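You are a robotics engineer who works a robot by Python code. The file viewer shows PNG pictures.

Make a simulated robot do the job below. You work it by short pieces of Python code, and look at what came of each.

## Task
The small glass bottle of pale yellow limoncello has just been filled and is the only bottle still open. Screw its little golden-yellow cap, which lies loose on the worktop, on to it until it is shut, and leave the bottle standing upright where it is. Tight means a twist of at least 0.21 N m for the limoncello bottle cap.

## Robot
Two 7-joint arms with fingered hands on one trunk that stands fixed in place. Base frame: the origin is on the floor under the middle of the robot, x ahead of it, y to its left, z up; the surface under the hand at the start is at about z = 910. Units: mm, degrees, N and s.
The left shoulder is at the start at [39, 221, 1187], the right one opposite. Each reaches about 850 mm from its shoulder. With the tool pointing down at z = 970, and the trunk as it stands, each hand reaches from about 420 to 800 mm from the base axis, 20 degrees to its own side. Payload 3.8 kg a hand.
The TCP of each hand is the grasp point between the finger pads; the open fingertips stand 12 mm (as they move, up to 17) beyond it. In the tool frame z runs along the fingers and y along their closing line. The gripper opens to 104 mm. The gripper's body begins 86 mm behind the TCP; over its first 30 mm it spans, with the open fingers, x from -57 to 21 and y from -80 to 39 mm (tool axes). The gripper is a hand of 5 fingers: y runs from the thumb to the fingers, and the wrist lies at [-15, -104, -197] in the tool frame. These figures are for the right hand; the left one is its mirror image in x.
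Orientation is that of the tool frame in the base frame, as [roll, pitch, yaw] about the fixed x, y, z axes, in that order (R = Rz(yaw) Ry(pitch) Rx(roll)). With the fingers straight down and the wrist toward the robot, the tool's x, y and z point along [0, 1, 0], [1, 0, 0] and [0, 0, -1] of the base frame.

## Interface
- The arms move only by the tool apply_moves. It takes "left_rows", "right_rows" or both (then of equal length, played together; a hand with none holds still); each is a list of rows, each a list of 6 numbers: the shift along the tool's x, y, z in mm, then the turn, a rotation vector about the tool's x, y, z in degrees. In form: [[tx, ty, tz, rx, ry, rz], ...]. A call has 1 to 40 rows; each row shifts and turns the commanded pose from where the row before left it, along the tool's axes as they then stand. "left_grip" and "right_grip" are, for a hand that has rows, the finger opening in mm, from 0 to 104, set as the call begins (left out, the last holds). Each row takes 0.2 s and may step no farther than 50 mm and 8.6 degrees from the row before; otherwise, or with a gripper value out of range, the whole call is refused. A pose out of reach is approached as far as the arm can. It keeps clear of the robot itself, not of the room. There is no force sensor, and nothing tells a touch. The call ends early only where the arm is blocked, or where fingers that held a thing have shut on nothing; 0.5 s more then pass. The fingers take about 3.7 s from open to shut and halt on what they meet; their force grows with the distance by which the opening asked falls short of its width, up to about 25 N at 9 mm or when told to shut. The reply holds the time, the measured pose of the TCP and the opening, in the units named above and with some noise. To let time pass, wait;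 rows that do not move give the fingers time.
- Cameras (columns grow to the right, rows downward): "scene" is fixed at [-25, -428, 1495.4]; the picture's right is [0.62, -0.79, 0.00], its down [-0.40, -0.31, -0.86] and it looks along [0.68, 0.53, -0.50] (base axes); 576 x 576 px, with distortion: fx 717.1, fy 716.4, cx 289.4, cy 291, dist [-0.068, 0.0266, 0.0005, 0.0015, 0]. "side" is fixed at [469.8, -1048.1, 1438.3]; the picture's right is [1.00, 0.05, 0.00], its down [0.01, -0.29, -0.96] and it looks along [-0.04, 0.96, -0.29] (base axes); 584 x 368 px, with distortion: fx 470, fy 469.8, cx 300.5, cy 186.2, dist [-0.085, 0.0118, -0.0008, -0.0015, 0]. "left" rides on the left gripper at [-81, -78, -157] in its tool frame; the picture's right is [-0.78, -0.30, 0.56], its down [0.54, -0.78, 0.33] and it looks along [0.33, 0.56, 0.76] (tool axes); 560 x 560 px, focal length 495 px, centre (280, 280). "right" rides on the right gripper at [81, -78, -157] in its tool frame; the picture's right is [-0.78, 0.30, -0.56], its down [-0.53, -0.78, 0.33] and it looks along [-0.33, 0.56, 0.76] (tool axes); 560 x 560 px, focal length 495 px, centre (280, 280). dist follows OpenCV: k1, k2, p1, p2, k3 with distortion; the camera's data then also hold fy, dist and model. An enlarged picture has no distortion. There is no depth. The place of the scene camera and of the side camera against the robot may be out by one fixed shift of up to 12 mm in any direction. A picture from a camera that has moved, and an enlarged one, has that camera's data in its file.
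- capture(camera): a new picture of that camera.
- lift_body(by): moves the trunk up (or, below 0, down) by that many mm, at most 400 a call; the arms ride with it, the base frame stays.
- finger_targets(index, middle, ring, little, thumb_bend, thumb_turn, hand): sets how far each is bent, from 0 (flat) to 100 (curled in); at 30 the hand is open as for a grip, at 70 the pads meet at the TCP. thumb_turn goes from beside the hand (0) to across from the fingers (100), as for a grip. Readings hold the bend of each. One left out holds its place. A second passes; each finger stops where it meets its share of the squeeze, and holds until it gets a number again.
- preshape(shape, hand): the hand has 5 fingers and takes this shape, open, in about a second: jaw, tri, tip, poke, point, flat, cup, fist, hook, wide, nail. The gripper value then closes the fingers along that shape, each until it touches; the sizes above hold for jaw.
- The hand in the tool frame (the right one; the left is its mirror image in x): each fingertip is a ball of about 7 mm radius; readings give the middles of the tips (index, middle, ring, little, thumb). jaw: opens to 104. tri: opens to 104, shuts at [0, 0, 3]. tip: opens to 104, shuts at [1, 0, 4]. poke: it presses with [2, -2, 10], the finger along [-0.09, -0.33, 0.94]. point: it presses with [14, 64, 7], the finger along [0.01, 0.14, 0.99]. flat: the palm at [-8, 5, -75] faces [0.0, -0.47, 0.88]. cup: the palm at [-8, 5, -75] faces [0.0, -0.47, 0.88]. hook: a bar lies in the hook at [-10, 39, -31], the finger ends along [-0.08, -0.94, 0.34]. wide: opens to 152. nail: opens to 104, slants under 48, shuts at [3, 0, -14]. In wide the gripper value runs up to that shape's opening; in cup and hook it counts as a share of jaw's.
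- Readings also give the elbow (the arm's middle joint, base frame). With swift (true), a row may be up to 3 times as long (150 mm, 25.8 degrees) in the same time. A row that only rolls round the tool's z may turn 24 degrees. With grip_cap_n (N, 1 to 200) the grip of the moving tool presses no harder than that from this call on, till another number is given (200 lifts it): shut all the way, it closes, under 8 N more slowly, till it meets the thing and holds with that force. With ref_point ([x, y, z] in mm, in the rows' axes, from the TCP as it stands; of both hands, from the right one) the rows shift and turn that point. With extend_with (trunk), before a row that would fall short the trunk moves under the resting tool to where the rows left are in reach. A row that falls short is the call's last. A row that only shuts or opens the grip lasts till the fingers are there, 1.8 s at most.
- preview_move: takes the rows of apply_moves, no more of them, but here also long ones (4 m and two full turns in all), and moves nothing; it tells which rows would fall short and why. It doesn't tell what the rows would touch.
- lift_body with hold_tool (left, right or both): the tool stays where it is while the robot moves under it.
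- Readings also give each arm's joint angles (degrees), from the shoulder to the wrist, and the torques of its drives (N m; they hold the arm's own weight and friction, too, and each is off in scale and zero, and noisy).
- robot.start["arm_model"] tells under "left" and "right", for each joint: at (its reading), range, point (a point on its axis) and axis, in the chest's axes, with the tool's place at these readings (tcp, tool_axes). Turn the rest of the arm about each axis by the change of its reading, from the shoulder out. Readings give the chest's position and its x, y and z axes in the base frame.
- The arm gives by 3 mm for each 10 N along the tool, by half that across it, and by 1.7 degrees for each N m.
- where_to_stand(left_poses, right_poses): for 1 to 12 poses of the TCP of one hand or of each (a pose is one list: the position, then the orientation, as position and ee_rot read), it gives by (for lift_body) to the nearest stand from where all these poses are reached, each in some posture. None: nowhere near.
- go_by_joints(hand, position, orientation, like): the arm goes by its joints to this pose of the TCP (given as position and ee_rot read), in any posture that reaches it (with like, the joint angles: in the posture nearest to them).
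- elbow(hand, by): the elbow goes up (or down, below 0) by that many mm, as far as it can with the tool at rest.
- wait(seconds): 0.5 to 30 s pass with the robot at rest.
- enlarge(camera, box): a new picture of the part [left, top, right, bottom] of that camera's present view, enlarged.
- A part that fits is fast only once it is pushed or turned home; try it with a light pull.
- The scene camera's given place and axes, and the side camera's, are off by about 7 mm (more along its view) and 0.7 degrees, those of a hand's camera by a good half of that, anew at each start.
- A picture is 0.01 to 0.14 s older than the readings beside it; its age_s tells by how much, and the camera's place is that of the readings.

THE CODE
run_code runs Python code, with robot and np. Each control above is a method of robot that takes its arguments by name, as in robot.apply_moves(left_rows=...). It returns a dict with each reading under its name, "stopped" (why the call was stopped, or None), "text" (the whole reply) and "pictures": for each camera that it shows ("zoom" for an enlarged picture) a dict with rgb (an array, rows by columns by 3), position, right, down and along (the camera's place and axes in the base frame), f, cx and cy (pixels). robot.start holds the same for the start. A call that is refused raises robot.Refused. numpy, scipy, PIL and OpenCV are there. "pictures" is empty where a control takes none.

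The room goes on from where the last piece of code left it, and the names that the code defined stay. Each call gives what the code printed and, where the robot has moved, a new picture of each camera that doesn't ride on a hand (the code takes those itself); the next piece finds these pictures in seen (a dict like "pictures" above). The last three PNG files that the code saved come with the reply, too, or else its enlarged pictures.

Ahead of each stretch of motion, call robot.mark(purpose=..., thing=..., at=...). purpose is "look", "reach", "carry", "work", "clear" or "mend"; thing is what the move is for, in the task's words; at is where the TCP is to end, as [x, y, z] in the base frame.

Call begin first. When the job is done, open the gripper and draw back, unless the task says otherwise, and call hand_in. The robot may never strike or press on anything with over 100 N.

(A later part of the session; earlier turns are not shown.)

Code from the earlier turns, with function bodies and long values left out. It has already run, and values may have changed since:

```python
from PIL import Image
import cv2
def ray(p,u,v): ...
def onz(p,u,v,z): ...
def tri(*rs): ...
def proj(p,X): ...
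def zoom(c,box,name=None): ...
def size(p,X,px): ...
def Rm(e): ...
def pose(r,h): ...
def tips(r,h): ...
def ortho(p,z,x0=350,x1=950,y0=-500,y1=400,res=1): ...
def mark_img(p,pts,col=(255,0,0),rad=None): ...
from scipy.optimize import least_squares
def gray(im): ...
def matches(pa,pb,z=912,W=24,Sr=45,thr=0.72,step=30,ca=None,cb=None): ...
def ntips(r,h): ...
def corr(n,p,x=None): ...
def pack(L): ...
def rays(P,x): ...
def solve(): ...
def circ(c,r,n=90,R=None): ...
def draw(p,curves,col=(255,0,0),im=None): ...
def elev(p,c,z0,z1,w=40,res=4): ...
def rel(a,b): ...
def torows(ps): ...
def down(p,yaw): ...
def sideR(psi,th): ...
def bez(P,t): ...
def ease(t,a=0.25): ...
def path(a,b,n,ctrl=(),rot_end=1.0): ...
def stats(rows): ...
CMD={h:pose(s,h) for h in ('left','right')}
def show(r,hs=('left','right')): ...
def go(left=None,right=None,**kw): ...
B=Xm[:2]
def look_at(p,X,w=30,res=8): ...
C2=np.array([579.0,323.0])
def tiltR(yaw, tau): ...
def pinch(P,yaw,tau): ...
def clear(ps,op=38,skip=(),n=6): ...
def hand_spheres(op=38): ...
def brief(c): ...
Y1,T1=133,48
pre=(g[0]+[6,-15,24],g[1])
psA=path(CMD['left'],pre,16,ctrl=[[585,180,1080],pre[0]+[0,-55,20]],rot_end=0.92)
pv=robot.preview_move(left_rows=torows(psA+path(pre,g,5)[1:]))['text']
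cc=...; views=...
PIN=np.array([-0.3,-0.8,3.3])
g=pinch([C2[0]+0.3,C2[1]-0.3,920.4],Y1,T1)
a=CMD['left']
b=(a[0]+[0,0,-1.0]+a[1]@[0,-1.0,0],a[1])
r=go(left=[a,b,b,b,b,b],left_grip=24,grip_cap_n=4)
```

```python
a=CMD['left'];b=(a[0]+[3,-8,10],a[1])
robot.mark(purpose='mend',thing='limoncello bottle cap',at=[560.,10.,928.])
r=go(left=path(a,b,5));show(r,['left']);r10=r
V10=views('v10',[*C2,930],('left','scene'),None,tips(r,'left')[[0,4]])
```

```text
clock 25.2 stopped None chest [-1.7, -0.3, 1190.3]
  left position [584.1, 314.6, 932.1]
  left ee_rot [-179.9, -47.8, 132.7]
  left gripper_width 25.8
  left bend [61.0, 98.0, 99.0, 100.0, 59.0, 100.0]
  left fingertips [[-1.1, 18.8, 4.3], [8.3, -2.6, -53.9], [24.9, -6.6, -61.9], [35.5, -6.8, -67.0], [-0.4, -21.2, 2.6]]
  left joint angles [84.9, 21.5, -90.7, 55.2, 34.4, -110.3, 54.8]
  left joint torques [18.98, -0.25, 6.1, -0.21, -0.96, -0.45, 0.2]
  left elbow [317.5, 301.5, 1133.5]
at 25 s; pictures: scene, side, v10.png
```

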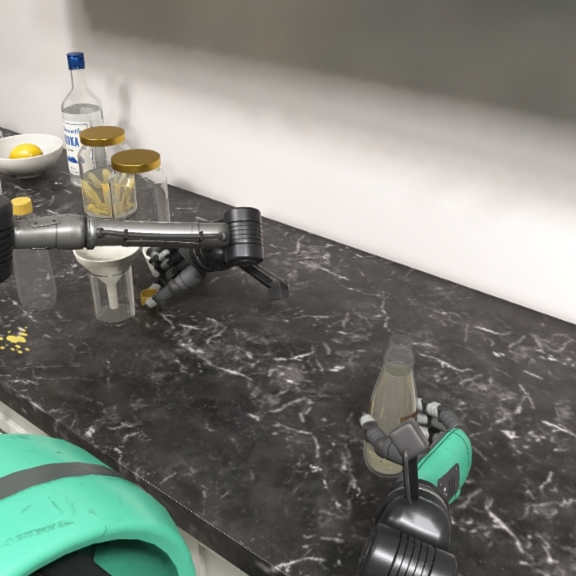

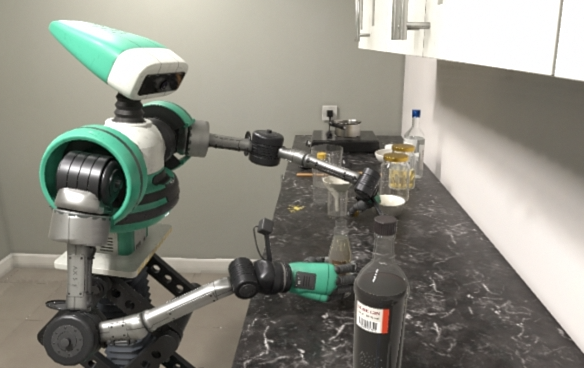

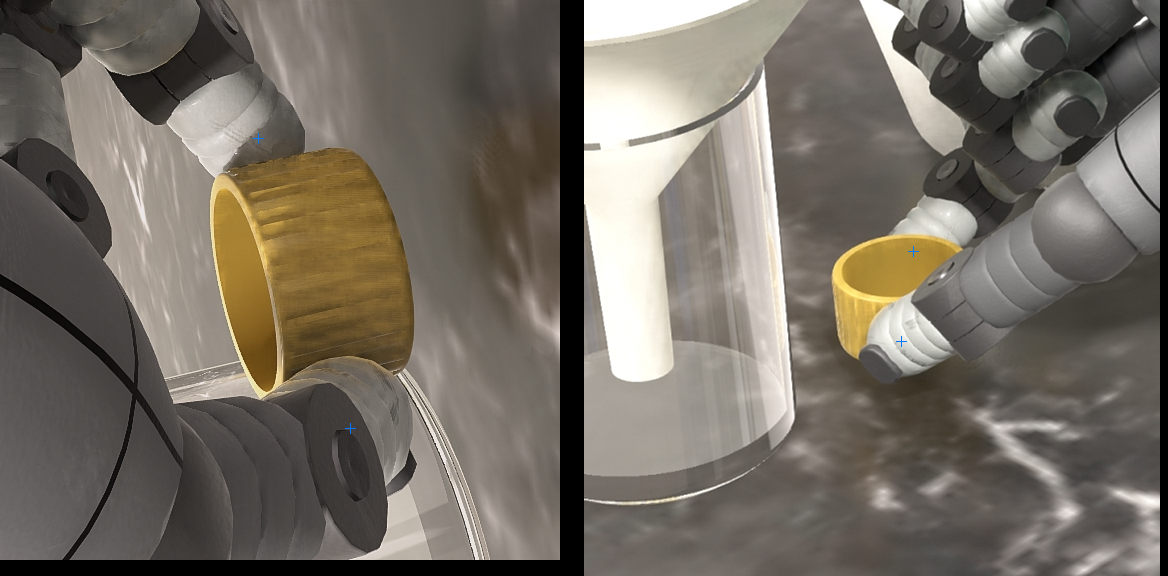

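```python
CR,CH=14.3,16.6
def ymask(im):
    h=cv2.cvtColor(im,cv2.COLOR_RGB2HSV)
    m=((h[...,0]>14)&(h[...,0]<32)&(((h[...,1]>135)&(h[...,2]>60))|((h[...,1]>60)&(h[...,2]>225)))).astype(np.uint8)
    m=cv2.morphologyEx(m,cv2.MORPH_OPEN,np.ones((3,3)));m=cv2.morphologyEx(m,cv2.MORPH_CLOSE,np.ones((9,9)))
    return m
def axisR(a):
    a=a/np.linalg.norm(a);e=np.cross(a,[0.3,0.5,0.81]);e/=np.linalg.norm(e);return np.stack([e,np.cross(a,e),a],1)
def capcurves(c,a):  # a points from the opening to the closed top
    R=axisR(a);a=R[:,2]
    return [circ(c-a*CH/2,CR,48,R),circ(c+a*(CH/2-1.2),CR,48,R),circ(c+a*CH/2,CR-1.2,48,R)]
def sdist(poly,pts):
    from scipy.spatial import ConvexHull
    E=ConvexHull(poly).equations;return (pts@E[:,:2].T+E[:,2]).max(1)
def fitcap(V,cams,c0,a0,tag=None):
    c0=np.array(c0,float);R0=axisR(np.array(a0,float));D=[]
    for c in cams:
        p=V[c];cs,_=cv2.findContours(ymask(p['rgb']),cv2.RETR_EXTERNAL,cv2.CHAIN_APPROX_NONE)
        sc=size(p,c0,1);pts=np.vstack([k[:,0] for k in cs if len(k)>30]).astype(float)[::3]
        pts=pts[np.linalg.norm(pts-proj(p,c0),axis=1)*sc<24];D.append((p,pts,sc))
    def un(x): a=R0@[x[3]/15,x[4]/15,1];return c0+x[:3],a/np.linalg.norm(a)
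    def res(x,w):
        c,a=un(x);P=np.vstack(capcurves(c,a));o=[]
        for i,(p,pts,sc) in enumerate(D):
            d=sdist(proj(p,P)+x[5+2*i:7+2*i]/sc,pts)*sc
            o.append(np.where(d>0,3*w*np.tanh(d/(3*w)),w*np.tanh(d/w)))
        return np.concatenate(o+[x[5:]*0.7,x[:5]*0.05])
    x=np.zeros(5+2*len(D))
    for w in (2,0.8,0.3): x=least_squares(res,x,args=(w,),diff_step=None,x_scale=1).x
    c,a=un(x)
    if tag:
        ims=[]
        for i,(p,pts,sc) in enumerate(D):
            q=dict(p);q['cx']=p['cx']+x[5+2*i]/sc;q['cy']=p['cy']+x[6+2*i]/sc
            b=draw(q,capcurves(c,a)[:2]);im=np.zeros((576,584,3),np.uint8);im[:b.shape[0],:b.shape[1]]=b[:576,:584];ims.append(im)
        while len(ims)%2: ims.append(np.zeros((576,584,3),np.uint8))
        Image.fromarray(np.vstack([np.hstack(ims[i:i+2]) for i in range(0,len(ims),2)])).save(tag+'.png')
    print('cap',c,'axis',np.round(a,3).tolist(),'slack',x[5:])
    return c,a
c,a=fitcap(V10,('left','scene'),[581,316,928],[0,0,-1],'f10')
p,Q=pose(r10,'left');cT,aT=Q.T@(c-p),Q.T@a;print(cT,np.round(aT,3).tolist())
def tpath(A,Bb,n,ctrl=(),r0=0.,r1=1.,ref=None):
    ref=PIN if ref is None else ref
    out=[]
    for i in range(n+1):
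        t=i/n;u=ease(min(1,max(0,(t-r0)/(r1-r0))))
        R=tiltR(A[1]+(Bb[1]-A[1])*u,A[2]+(Bb[2]-A[2])*u);out.append((bez([A[0],*ctrl,Bb[0]],ease(t))-R@ref,R))
    return out
A=(CMD['left'][0]+CMD['left'][1]@PIN,Y1,T1)
for P2,Y2 in (((560,10),48),((570,10),45),((580,15),45),((575,10),50),((570,20),40)):
    psB=tpath(A,([*P2,932],Y2,-42),24,ctrl=[[595,230,950],[P2[0],P2[1]+30,950]],r0=0.2)
    psC=tpath(([*P2,925],Y2,-42),([*P2,925],Y2,50),6)
    print(P2,Y2,stats(torows(psB)));print('  B',brief(clear(psB[5:],29,(),5)));print('  C',brief(clear(psC,38,('table',),4)))
    print('  ',robot.preview_move(left_rows=torows(psB+psC))['text'].split('\n')[0])
```

```text
cap [581.7 316.3 927.8] axis [0.007, -0.024, -1.0] slack [-0.2  0.3  0.4  0.1]
[-1.2 -0.6  5.1] [-0.756, -0.01, 0.655]
(560, 10) 48 (24, np.float64(21.0), np.float64(8.6))
  B th/table:13.1@19 thn/table:13.2@19 ix/table:13.8@19 lP/table:18.0@19 rP/table:20.6@19
  C j6/fun2:36.4@0 ixM/lim:37.4@6 w0/rthumb:50.6@6 cam/rthumb:54.3@5
   every row is in reach
(570, 10) 45 (24, np.float64(20.9), np.float64(8.7))
  B th/table:13.1@19 thn/table:13.2@19 ix/table:13.8@19 lP/table:18.0@19 rP/table:20.6@19
  C ixM/lim:40.4@6 j6/fun2:44.5@0 w0/rthumb:55.2@6 cam/rthumb:56.6@6
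   every row is in reach
(580, 15) 45 (24, np.float64(20.5), np.float64(8.7))
  B th/table:13.1@19 thn/table:13.2@19 ix/table:13.8@19 lP/table:18.0@19 rP/table:20.6@19
  C j6/fun2:45.8@0 ixM/lim:49.2@6 cam/rthumb:53.4@6 w0/rthumb:58.8@6
   every row is in reach
(575, 10) 50 (24, np.float64(20.9), np.float64(8.5))
  B th/table:13.1@19 thn/table:13.2@19 ix/table:13.8@19 lP/table:18.0@19 rP/table:20.6@19
  C cam/rthumb:36.7@6 j6/fun2:38.3@0 w0/rthumb:43.8@6 ixM/lim:44.3@6
   every row is in reach
(570, 20) 40 (24, np.float64(20.2), np.float64(9.0))
  B th/table:13.1@19 thn/table:13.2@19 ix/table:13.8@19 lP/table:18.0@19 rP/table:20.6@19
  C j6/fun2:49.1@0 ixM/lim:49.5@6 j6/fun1:69.2@0 ixM/rthumb:73.9@6
   every row is in reach
at 25 s; pictures: scene, side, f10.png
```

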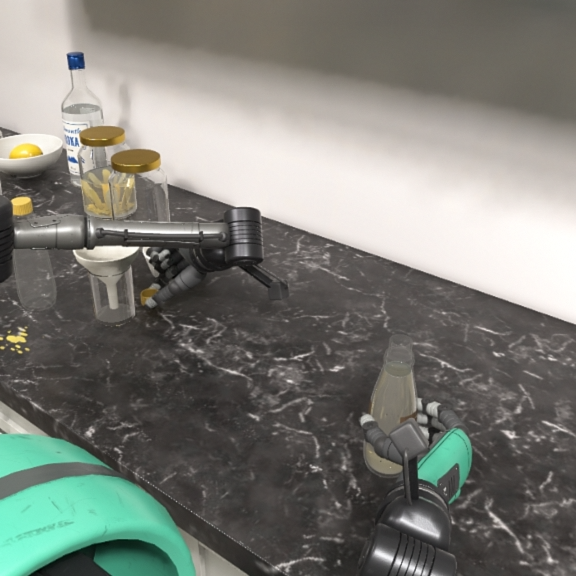

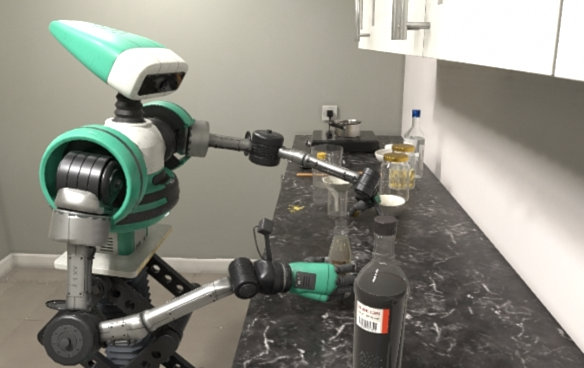

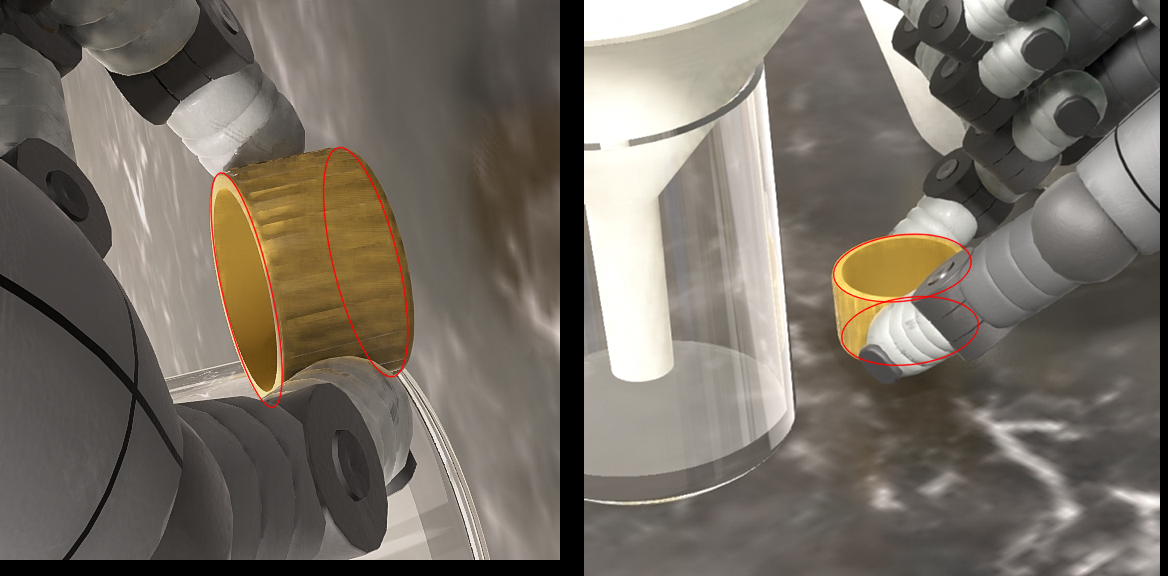

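```python
P2,Y2=(575,15),45
A=(CMD['left'][0]+CMD['left'][1]@cT,Y1,T1)
psB=tpath(A,([*P2,929],Y2,-41),26,ctrl=[[595,230,950],[P2[0],P2[1]+30,950]],r0=0.2,ref=cT)
print(stats(torows(psB)),brief(clear(psB,29,('table',),5)))
robot.mark(purpose='mend',thing='limoncello bottle cap',at=[float(psB[-1][0][0]),float(psB[-1][0][1]),928.])
r=go(left=psB);show(r,['left']);r11=r
V11=views('v11',[*P2,929],('left','scene','side','right'))
p,Q=pose(r,'left');print(p+Q@cT,np.round(Q@aT,3).tolist())
c,a=fitcap(V11,('left','scene','side','right'),p+Q@cT,Q@aT,'f11');print(Q.T@(c-p),np.round(Q.T@a,3).tolist())
```

```text
(26, np.float64(18.8), np.float64(8.0)) th/glass:14.6@0 thn/glass:15.1@0 ixP/bowl:15.6@0 lD/fun2:17.3@0 mP/bowl:18.6@0
clock 30.8 stopped None chest [-1.7, -0.2, 1190.0]
  left position [579.5, 19.3, 931.5]
  left ee_rot [179.9, 40.9, 45.1]
  left gripper_width 25.4
  left bend [61.0, 98.0, 100.0, 100.0, 59.0, 100.0]
  left fingertips [[-0.4, 18.1, 3.9], [7.7, -3.5, -54.7], [24.9, -6.6, -61.9], [35.5, -6.8, -67.0], [1.2, -21.9, 3.5]]
  left joint angles [69.1, 22.3, -57.8, 55.3, 106.3, -68.2, -14.3]
  left joint torques [19.15, 0.55, 6.87, 3.35, 0.77, 0.49, 0.14]
  left elbow [297.4, 309.9, 1075.2]
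[576.1  16.7 928.5] [-0.712, -0.702, 0.0]
cap [575.7  16.3 927.4] axis [-0.719, -0.695, -0.017] slack [ 0.3 -0.6  0.6  0.1 -0.1 -0.8  0.6  1.1]
[-1.  -0.5  6.2] [-0.744, -0.02, 0.668]
at 31 s; pictures: scene, side, v11.png, f11.png
```

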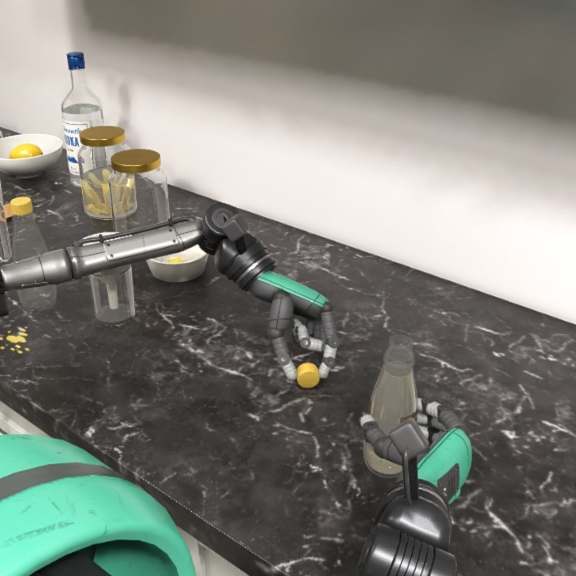

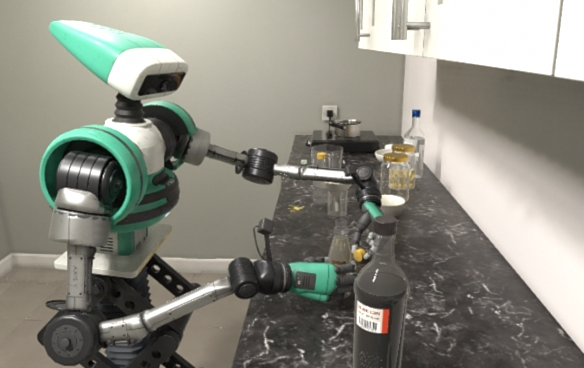

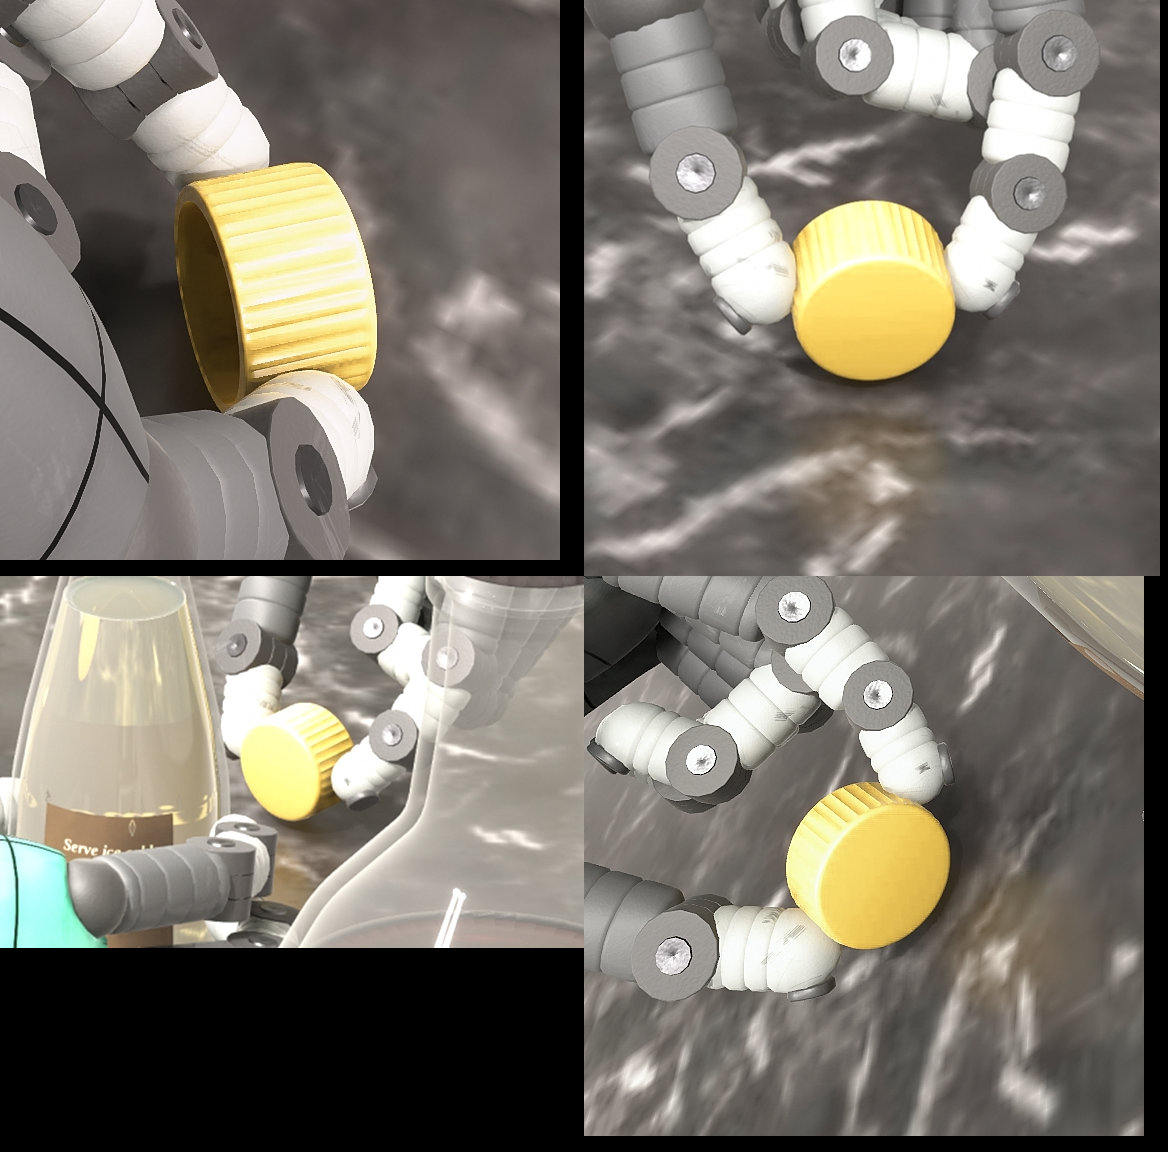

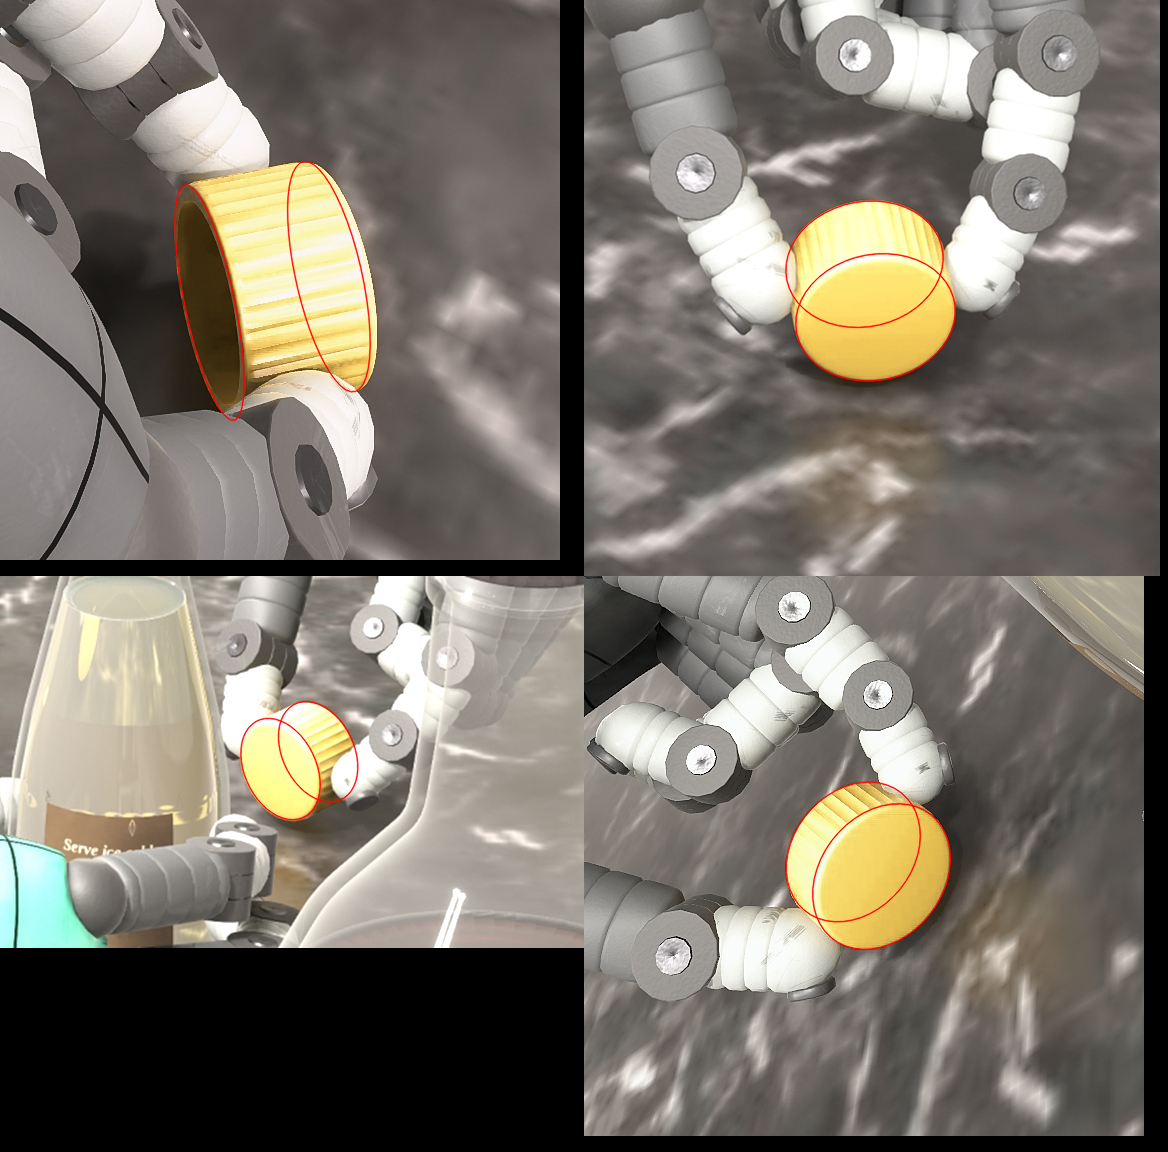

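```python
a_=CMD['left'];b_=(a_[0]+[0,0,-2.6],a_[1])
r=go(left=path(a_,b_,2));print(r['left_position'])
r=go(left=[b_,b_],left_grip=40);print(r['left_position'],r['left_gripper_width'],r['left_fingertips'])
V12=views('v12',[*P2,926],('left','scene','side','right'))
c,a=fitcap(V12,('left','scene','side','right'),c-[0,0,2.4],a,'f12');c12=c
p,Q=pose(r,'left');print(Q.T@(c-p))
if np.linalg.norm(c-[575.7,16.3,925])<5 and abs(a[2])<0.15:
    Y2b=np.degrees(np.arctan2(-a[1],-a[0]));T2=52
    A=(CMD['left'][0]+CMD['left'][1]@PIN,Y2,-41)
    psC=tpath(A,(c+[0,0,0.2]+0.5*a,Y2b,T2),16);print(stats(torows(psC)),brief(clear(psC,40,(),8)))
    robot.mark(purpose='mend',thing='limoncello bottle cap',at=[float(v) for v in psC[-1][0]])
    r=go(left=psC);show(r,['left']);r13=r
    V13=views('v13',[*P2,926],('left','scene','side','right'),pts=tips(r,'left')[[0,4]])
    c,a=fitcap(V13,('left','scene','side','right'),c,a,'f13')
    p,Q=pose(r,'left');print(Q.T@(c-p),np.round(Q.T@a,3).tolist(),tips(r,'left')[[0,4]],tips(r,'left')[[0,4]].mean(0)-c)
```

```text
[579.7, 18.4, 929.0]
[580.0, 17.9, 928.9] 40.2 [[-0.5, 27.4, 4.1], [9.1, -3.5, -48.0], [25.3, -6.4, -56.6], [36.8, -7.6, -62.1], [0.8, -28.0, 2.6]]
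cap [578.2  15.7 923.3] axis [-0.705, -0.71, 0.001] slack [ 0.7 -0.6  0.2 -0.4  0.4  0.2  0.1  1.2]
[1.6 0.3 6.1]
(16, np.float64(0.6), np.float64(7.8)) ix/table:4.4@15 th/table:5.0@16 thn/table:5.5@16 ixD/table:7.7@16 thIP/table:11.2@16 lP/table:14.2@0 rP/table:16.5@0 ixP/table:18.7@16
clock 36.8 stopped None chest [-0.3, 1.0, 1191.8]
  left position [577.4, 13.2, 925.7]
  left ee_rot [-180.0, -52.0, 45.1]
  left gripper_width 40.2
  left bend [54.0, 93.0, 95.0, 96.0, 54.0, 100.0]
  left fingertips [[-0.5, 27.4, 4.1], [8.1, -4.0, -47.2], [25.2, -6.4, -55.8], [36.8, -7.6, -62.1], [0.8, -28.0, 2.6]]
  left joint angles [81.9, 20.7, -96.0, 98.5, 13.9, -77.9, 28.5]
  left joint torques [15.83, -1.17, 9.01, 0.62, -1.13, 0.05, 0.25]
  left elbow [312.4, 297.7, 1117.1]
Traceback (most recent call last):
  File "code27", line 15, in <module>
    c,a=fitcap(V13,('left','scene','side','right'),c,a,'f13')
        ~~~~~~^^^^^^^^^^^^^^^^^^^^^^^^^^^^^^^^^^^^^^^^^^^^^^^
  File "code25", line 20, in fitcap
    sc=size(p,c0,1);pts=np.vstack([k[:,0] for k in cs if len(k)>30]).astype(float)[::3]
                        ~~~~~~~~~^^^^^^^^^^^^^^^^^^^^^^^^^^^^^^^^^^^
ValueError: need at least one array to concatenate
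at 37 s; pictures: scene, side, v12.png, f12.png, v13.png
```

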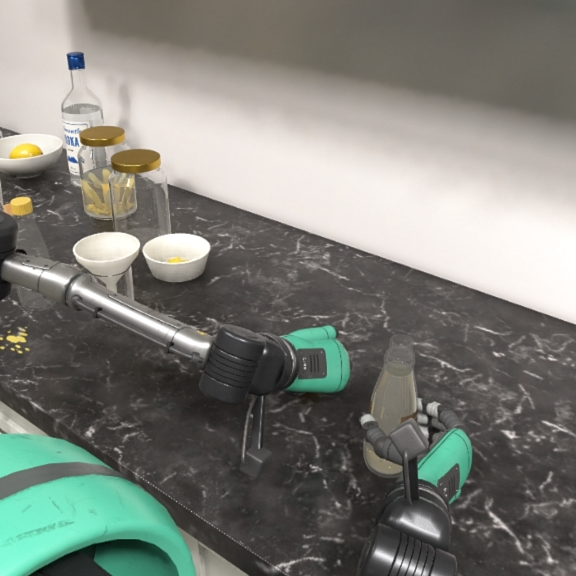

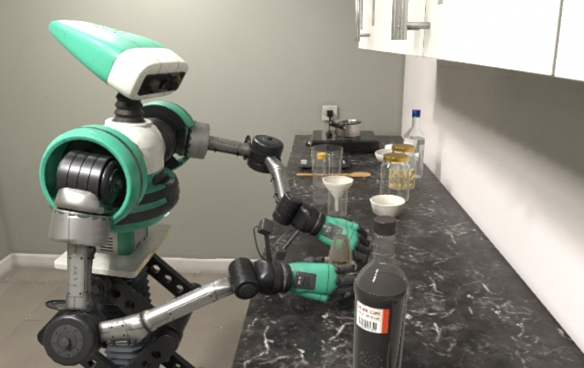

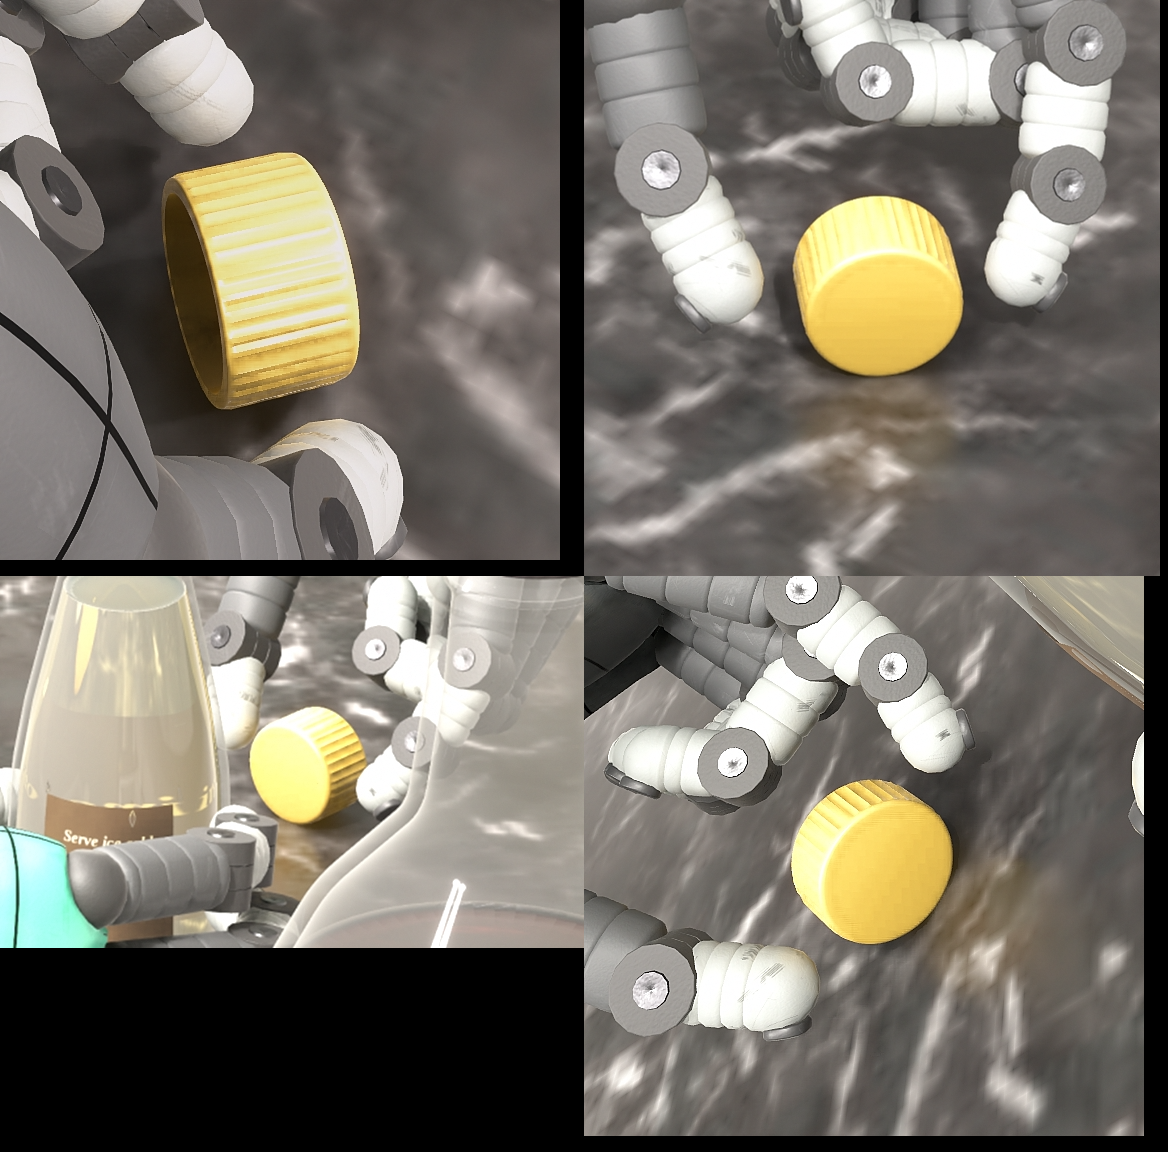

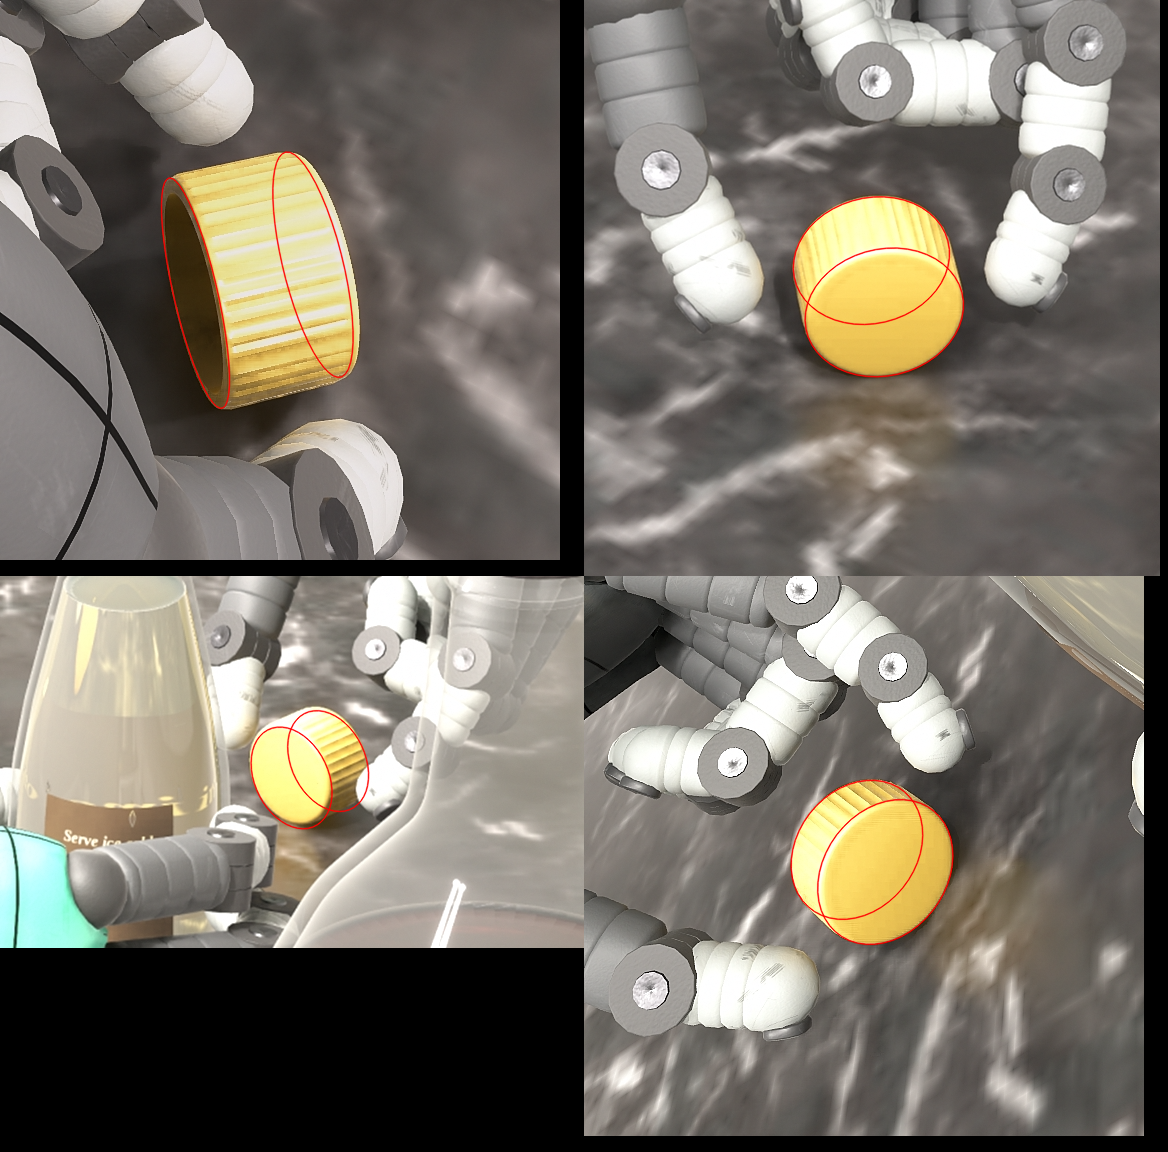

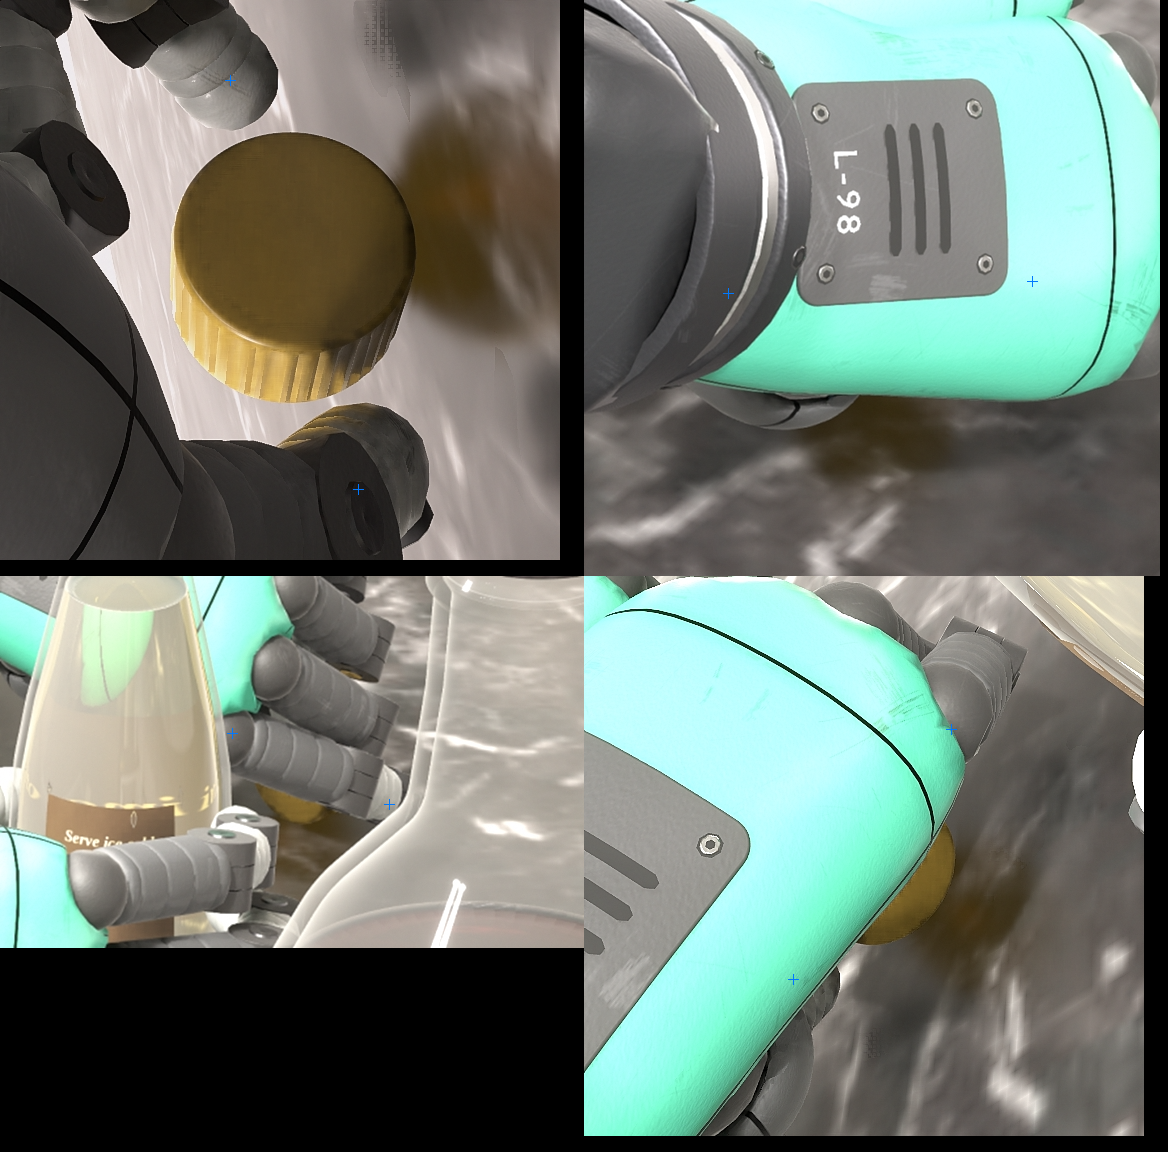

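```python
print(r13['text'])
p,Q=pose(r13,'left');print(Q.T@(c12-p),tips(r13,'left')[[0,4]],tips(r13,'left')[[0,4]].mean(0)-c12, np.array(rel(CMD['left'],(p,Q))))
c,a=fitcap(V13,('left',),c12,a,'f13')
zoom('side',[220,190,400,303],'d13.png');zoom('scene',[180,310,460,500],'s13.png');
```

```text
clock: 36.8
left_position: [577.4, 13.2, 925.7]
left_ee_rot: [-180.0, -52.0, 45.1]
left_gripper_width: 40.2
left_shape: tip
left_bend: [54.0, 93.0, 95.0, 96.0, 54.0, 100.0]
left_fingertips: [[-0.5, 27.4, 4.1], [8.1, -4.0, -47.2], [25.2, -6.4, -55.8], [36.8, -7.6, -62.1], [0.8, -28.0, 2.6]]
left_joint angles: [81.9, 20.7, -96.0, 98.5, 13.9, -77.9, 28.5]
left_joint torques: [15.83, -1.17, 9.01, 0.62, -1.13, 0.05, 0.25]
left_elbow: [312.4, 297.7, 1117.1]
right_position: [521.5, -141.9, 980.1]
right_ee_rot: [-179.4, -77.8, 59.6]
right_gripper_width: 38.9
right_shape: jaw
right_bend: [55.0, 54.0, 54.0, 60.0, 55.0, 100.0]
right_fingertips: [[5.7, 26.4, 3.5], [-11.2, 28.4, 3.8], [-27.5, 27.6, -0.3], [-42.2, 22.0, -11.9], [0.2, -33.5, 2.5]]
right_joint angles: [-3.5, 21.3, -2.0, 123.5, -142.0, 32.2, -112.2]
right_joint torques: [6.74, 3.11, 1.71, 8.37, 0.29, -1.24, 0.02]
right_elbow: [23.6, -326.0, 913.0]
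left joints allow a turn about the tool's z of: [120.0, -90.0]
trunk travel left (down, up): [-263.0, 194.0]
chest position: [-0.3, 1.0, 1191.8]
chest axes: [[0.995, 0.0, -0.0997], [0.0, 1.0, 0.0002], [0.0997, -0.0002, 0.995]]
[-0.4 -1.2  3.4] [[598.9  -4.1 922.8]
 [559.4  34.8 924.7]] [ 0.9 -0.4  0.5] [ 0.3  0.4  0.5 -0.1 -0.   0.1]
cap [549.    4.1 925.8] axis [-0.909, -0.309, -0.28] slack [ 0. -0.]
at 37 s; pictures: f13.png, d13.png, s13.png
```

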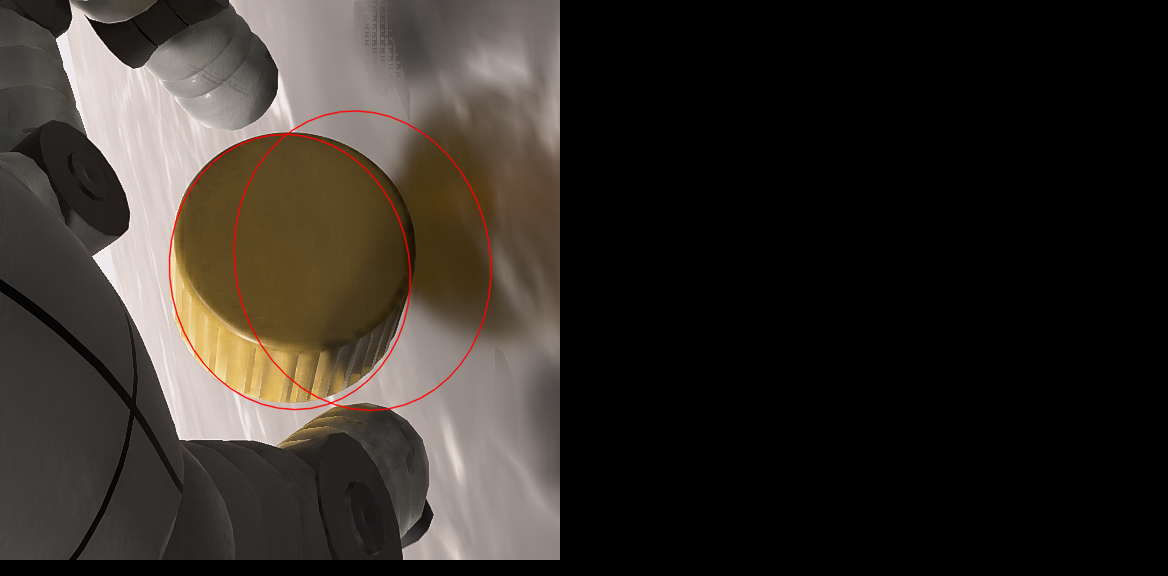

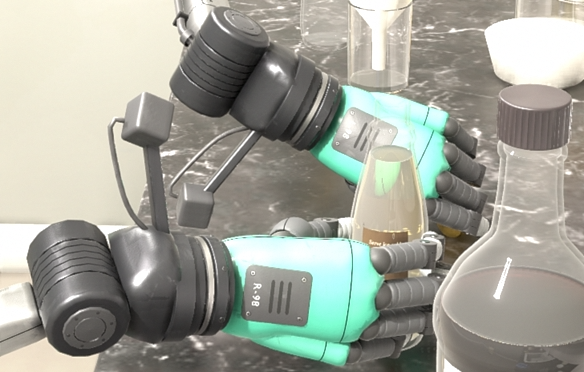

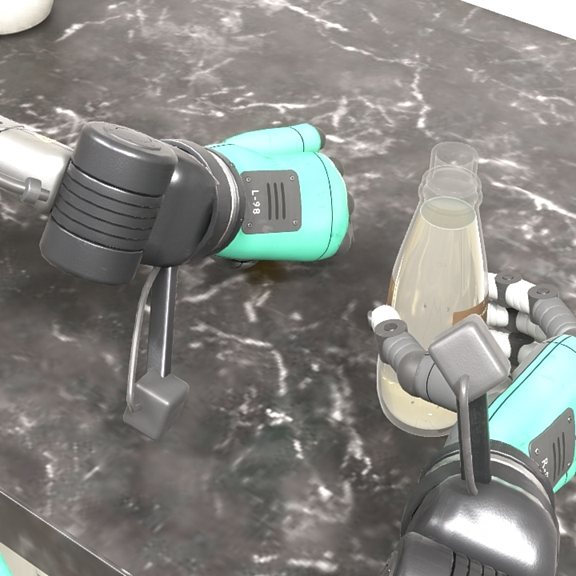

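```python
a_=CMD['left']
r=go(left=[a_]*6,left_grip=24,grip_cap_n=4);print(r['left_gripper_width'],r['left_fingertips'])
p,Q=pose(r,'left');cT=Q.T@(c12-p);aT=Q.T@np.array([-0.705,-0.71,0])
robot.mark(purpose='carry',thing='limoncello bottle cap',at=[float(B[0]),float(B[1]),1078.])
r=go(left=path(a_,(a_[0]+[0,0,12],a_[1]),4));print(r['left_gripper_width'],r['left_fingertips'],r['left_position']);r14=r
p,Q=pose(r,'left')
V14=views('v14',p+Q@cT,('left','right'),capcurves(p+Q@cT,Q@aT)[:2])
A=(CMD['left'][0]+CMD['left'][1]@cT,Y2b,T2)
for Y3 in (110,125,140):
    psD=tpath(A,([*B,1095],Y3,-38),12,ctrl=[A[0]+[0,0,130],[B[0]+20,B[1]+60,1135]],ref=cT,r0=0.05)
    psE=[(np.array([*B,1074])-tiltR(y,-38)@cT,tiltR(y,-38)) for y in range(Y3,-30,-10)]
    print(Y3,brief(clear(psD,29,('table',),6)),'|',brief(clear(psE,29,('table','limn'),3)),'|',brief(clear(psE[:1],29,('table',),7)))
    print('  ',robot.preview_move(left_rows=torows(psD+psE))['text'].split('\n')[0])
```

```text
26.6 [[0.5, 17.3, 4.1], [8.4, -2.4, -55.0], [24.9, -6.4, -62.0], [36.6, -7.2, -66.5], [-0.9, -20.4, 3.1]]
26.6 [[0.5, 17.3, 4.1], [8.4, -2.4, -55.0], [24.9, -6.4, -62.0], [36.4, -7.4, -68.0], [-0.9, -20.4, 3.1]] [578.2, 14.5, 938.0]
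110 th/limn:7.9@12 ix/limn:9.3@12 thn/limn:10.1@12 thIP/limn:18.4@12 ixD/limn:19.8@12 mP/limn:34.6@12 | th/lim:45.4@0 thn/lim:45.4@13 ix/lim:46.1@13 | th/limn:-4.5@0 ix/limn:-1.3@0 thIP/limn:1.2@0 thn/limn:2.9@0 ixD/limn:5.1@0 mP/limn:21.0@0 ixP/limn:22.1@0
   left hand would fall short: row 23, 24, 25, 26 (row 23: the arm is stretched; short by 2.0 mm and 6.0 degrees; no clear posture reaches the last pose from here; with extend_with the robot looks for a place from which the rows are in reach)
125 th/limn:7.9@12 ix/limn:9.3@12 thn/limn:10.0@12 thIP/limn:18.4@12 ixD/limn:19.8@12 mP/limn:34.6@12 | th/lim:45.4@0 thn/lim:45.4@15 ix/lim:46.1@15 | th/limn:-4.5@0 ix/limn:-1.3@0 thIP/limn:1.2@0 thn/limn:2.9@0 ixD/limn:5.1@0 mP/limn:21.0@0 ixP/limn:22.1@0
   left hand would fall short: row 25, 26, 27, 28 (row 25: the arm is stretched; short by 2.0 mm and 11.0 degrees; no clear posture reaches the last pose from here; with extend_with the robot looks for a place from which the rows are in reach)
140 th/limn:7.9@12 ix/limn:9.3@12 thn/limn:10.0@12 thIP/limn:18.4@12 ixD/limn:19.8@12 mP/limn:34.6@12 | w0/rcam:34.4@0 th/lim:45.4@0 thn/lim:45.4@16 | th/limn:-4.5@0 ix/limn:-1.3@0 thIP/limn:1.2@0 thn/limn:2.9@0 ixD/limn:5.1@0 mP/limn:21.0@0 ixP/limn:22.1@0
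   left hand would fall short: row 26, 27, 28, 29 (row 26: the arm is stretched; short by 1.0 mm and 7.0 degrees; no clear posture reaches the last pose from here; with extend_with the robot looks for a place from which the rows are in reach)
at 40 s; pictures: scene, side, v14.png
```

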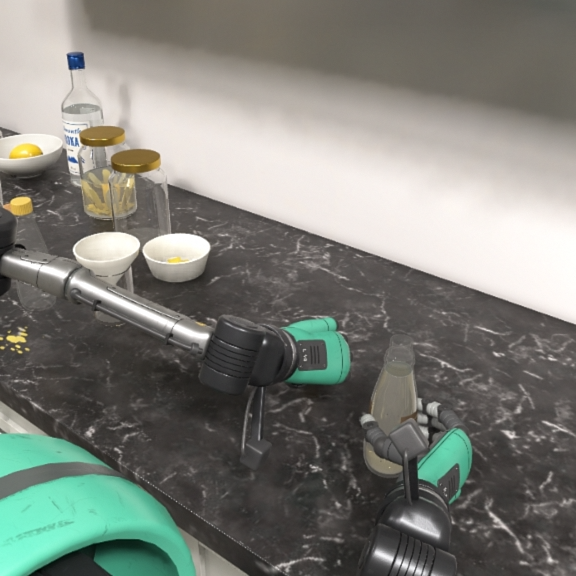

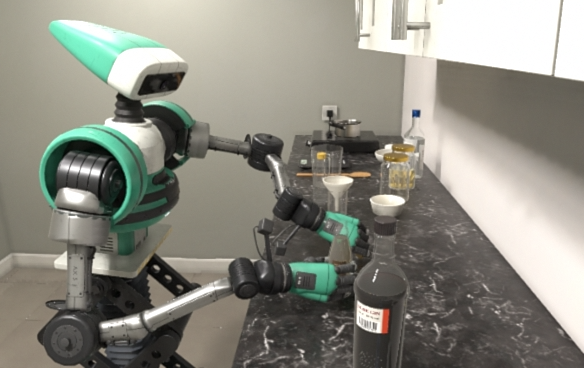

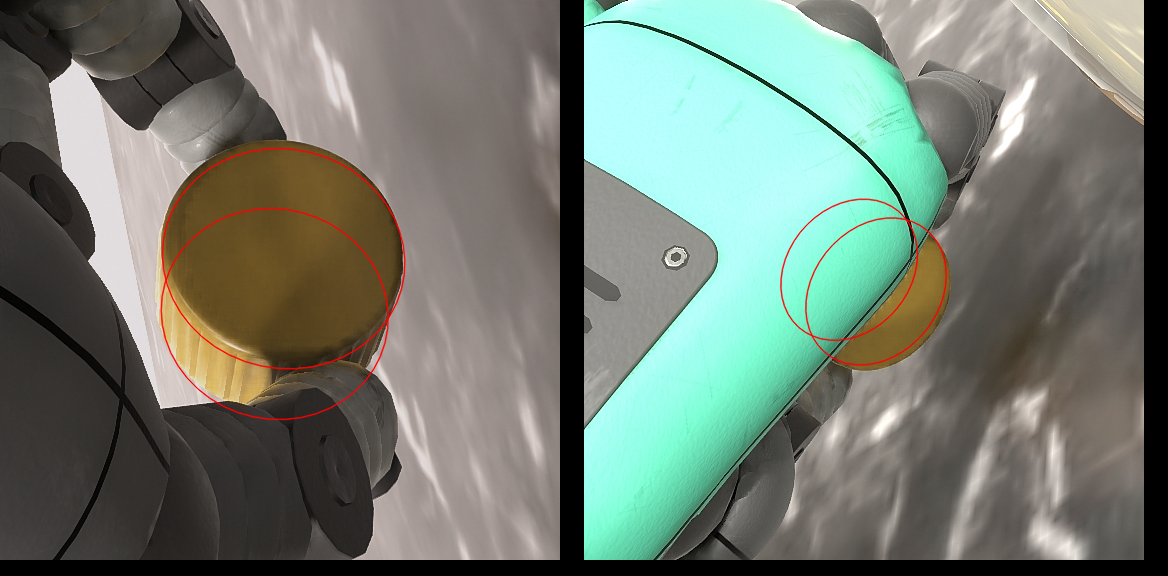

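```python
Y3=135
psD=tpath(A,([*B,1094],Y3,-38),23,ctrl=[A[0]+[0,0,130],[B[0]+20,B[1]+60,1140]],ref=cT,r0=0.05)
print(stats(torows(psD)),brief(clear(psD,29,('table',),8)))
print(np.array([[np.linalg.norm((p+Q@cT)[:2]-B),(p+Q@cT)[2]] for p,Q in psD[-10:]]).T)
r=go(left=psD);show(r);r15=r
V15=views('v15',[*B,1083],('left','scene','side','right'))
p,Q=pose(r,'left');print(p+Q@cT,np.round(Q@aT,3).tolist())
c,a=fitcap(V15,('left','scene','side','right'),p+Q@cT,Q@aT,'f15');print(Q.T@(c-p),np.round(Q.T@a,3).tolist())
```

```text
(23, np.float64(19.1), np.float64(7.8)) th/limn:6.9@23 ix/limn:8.3@23 thn/limn:9.2@23 thIP/limn:17.4@23 ixD/limn:19.0@23 mP/limn:33.8@23 rP/limn:36.7@23 cam/rthumb:37.7@5
[[  75.5   62.8   50.    37.3   25.4   16.     8.8    3.9    1.     0. ]
 [1100.3 1104.8 1107.2 1107.5 1105.8 1102.8 1099.5 1096.6 1094.7 1094. ]]
clock 44.8 stopped None chest [-0.5, 1.1, 1192.3]
  left position [519.7, -135.2, 1096.0]
  left ee_rot [179.7, 38.1, 134.7]
  left gripper_width 26.6
  left bend [61.0, 98.0, 100.0, 100.0, 59.0, 100.0]
  left fingertips [[0.5, 17.3, 4.1], [8.4, -2.4, -55.0], [24.9, -6.4, -62.0], [36.4, -7.4, -68.0], [-0.9, -20.4, 3.1]]
  left joint angles [91.9, 2.9, -78.0, 95.3, 34.7, -103.3, 137.4]
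  left joint torques [14.71, -0.98, 8.93, 0.26, -1.0, 0.08, 0.14]
  left elbow [329.7, 205.4, 1173.8]
  right position [521.4, -141.8, 980.3]
  right ee_rot [-179.4, -77.8, 59.6]
  right gripper_width 37.7
  right bend [55.0, 54.0, 54.0, 60.0, 55.0, 100.0]
  right fingertips [[5.7, 26.4, 3.5], [-11.2, 28.4, 3.8], [-27.5, 27.6, -0.3], [-42.2, 22.0, -11.9], [-0.1, -33.1, 1.8]]
  right joint angles [-3.5, 21.3, -2.1, 123.4, -142.0, 32.2, -112.2]
  right joint torques [6.29, 3.13, 1.72, 7.95, 0.17, -1.09, -0.02]
  right elbow [23.6, -326.0, 913.0]
[ 520.6 -137.7 1093.9] [-0.002, -0.002, 1.001]
cap [ 521.1 -136.4 1094. ] axis [0.008, -0.003, 1.0] slack [ 0.2  0.8  0.6 -0.4 -0.5 -0.8 -0.2  0.1]
[-0.2  0.1  2.7] [-0.623, 0.007, -0.782]
at 45 s; pictures: scene, side, v15.png, f15.png
```

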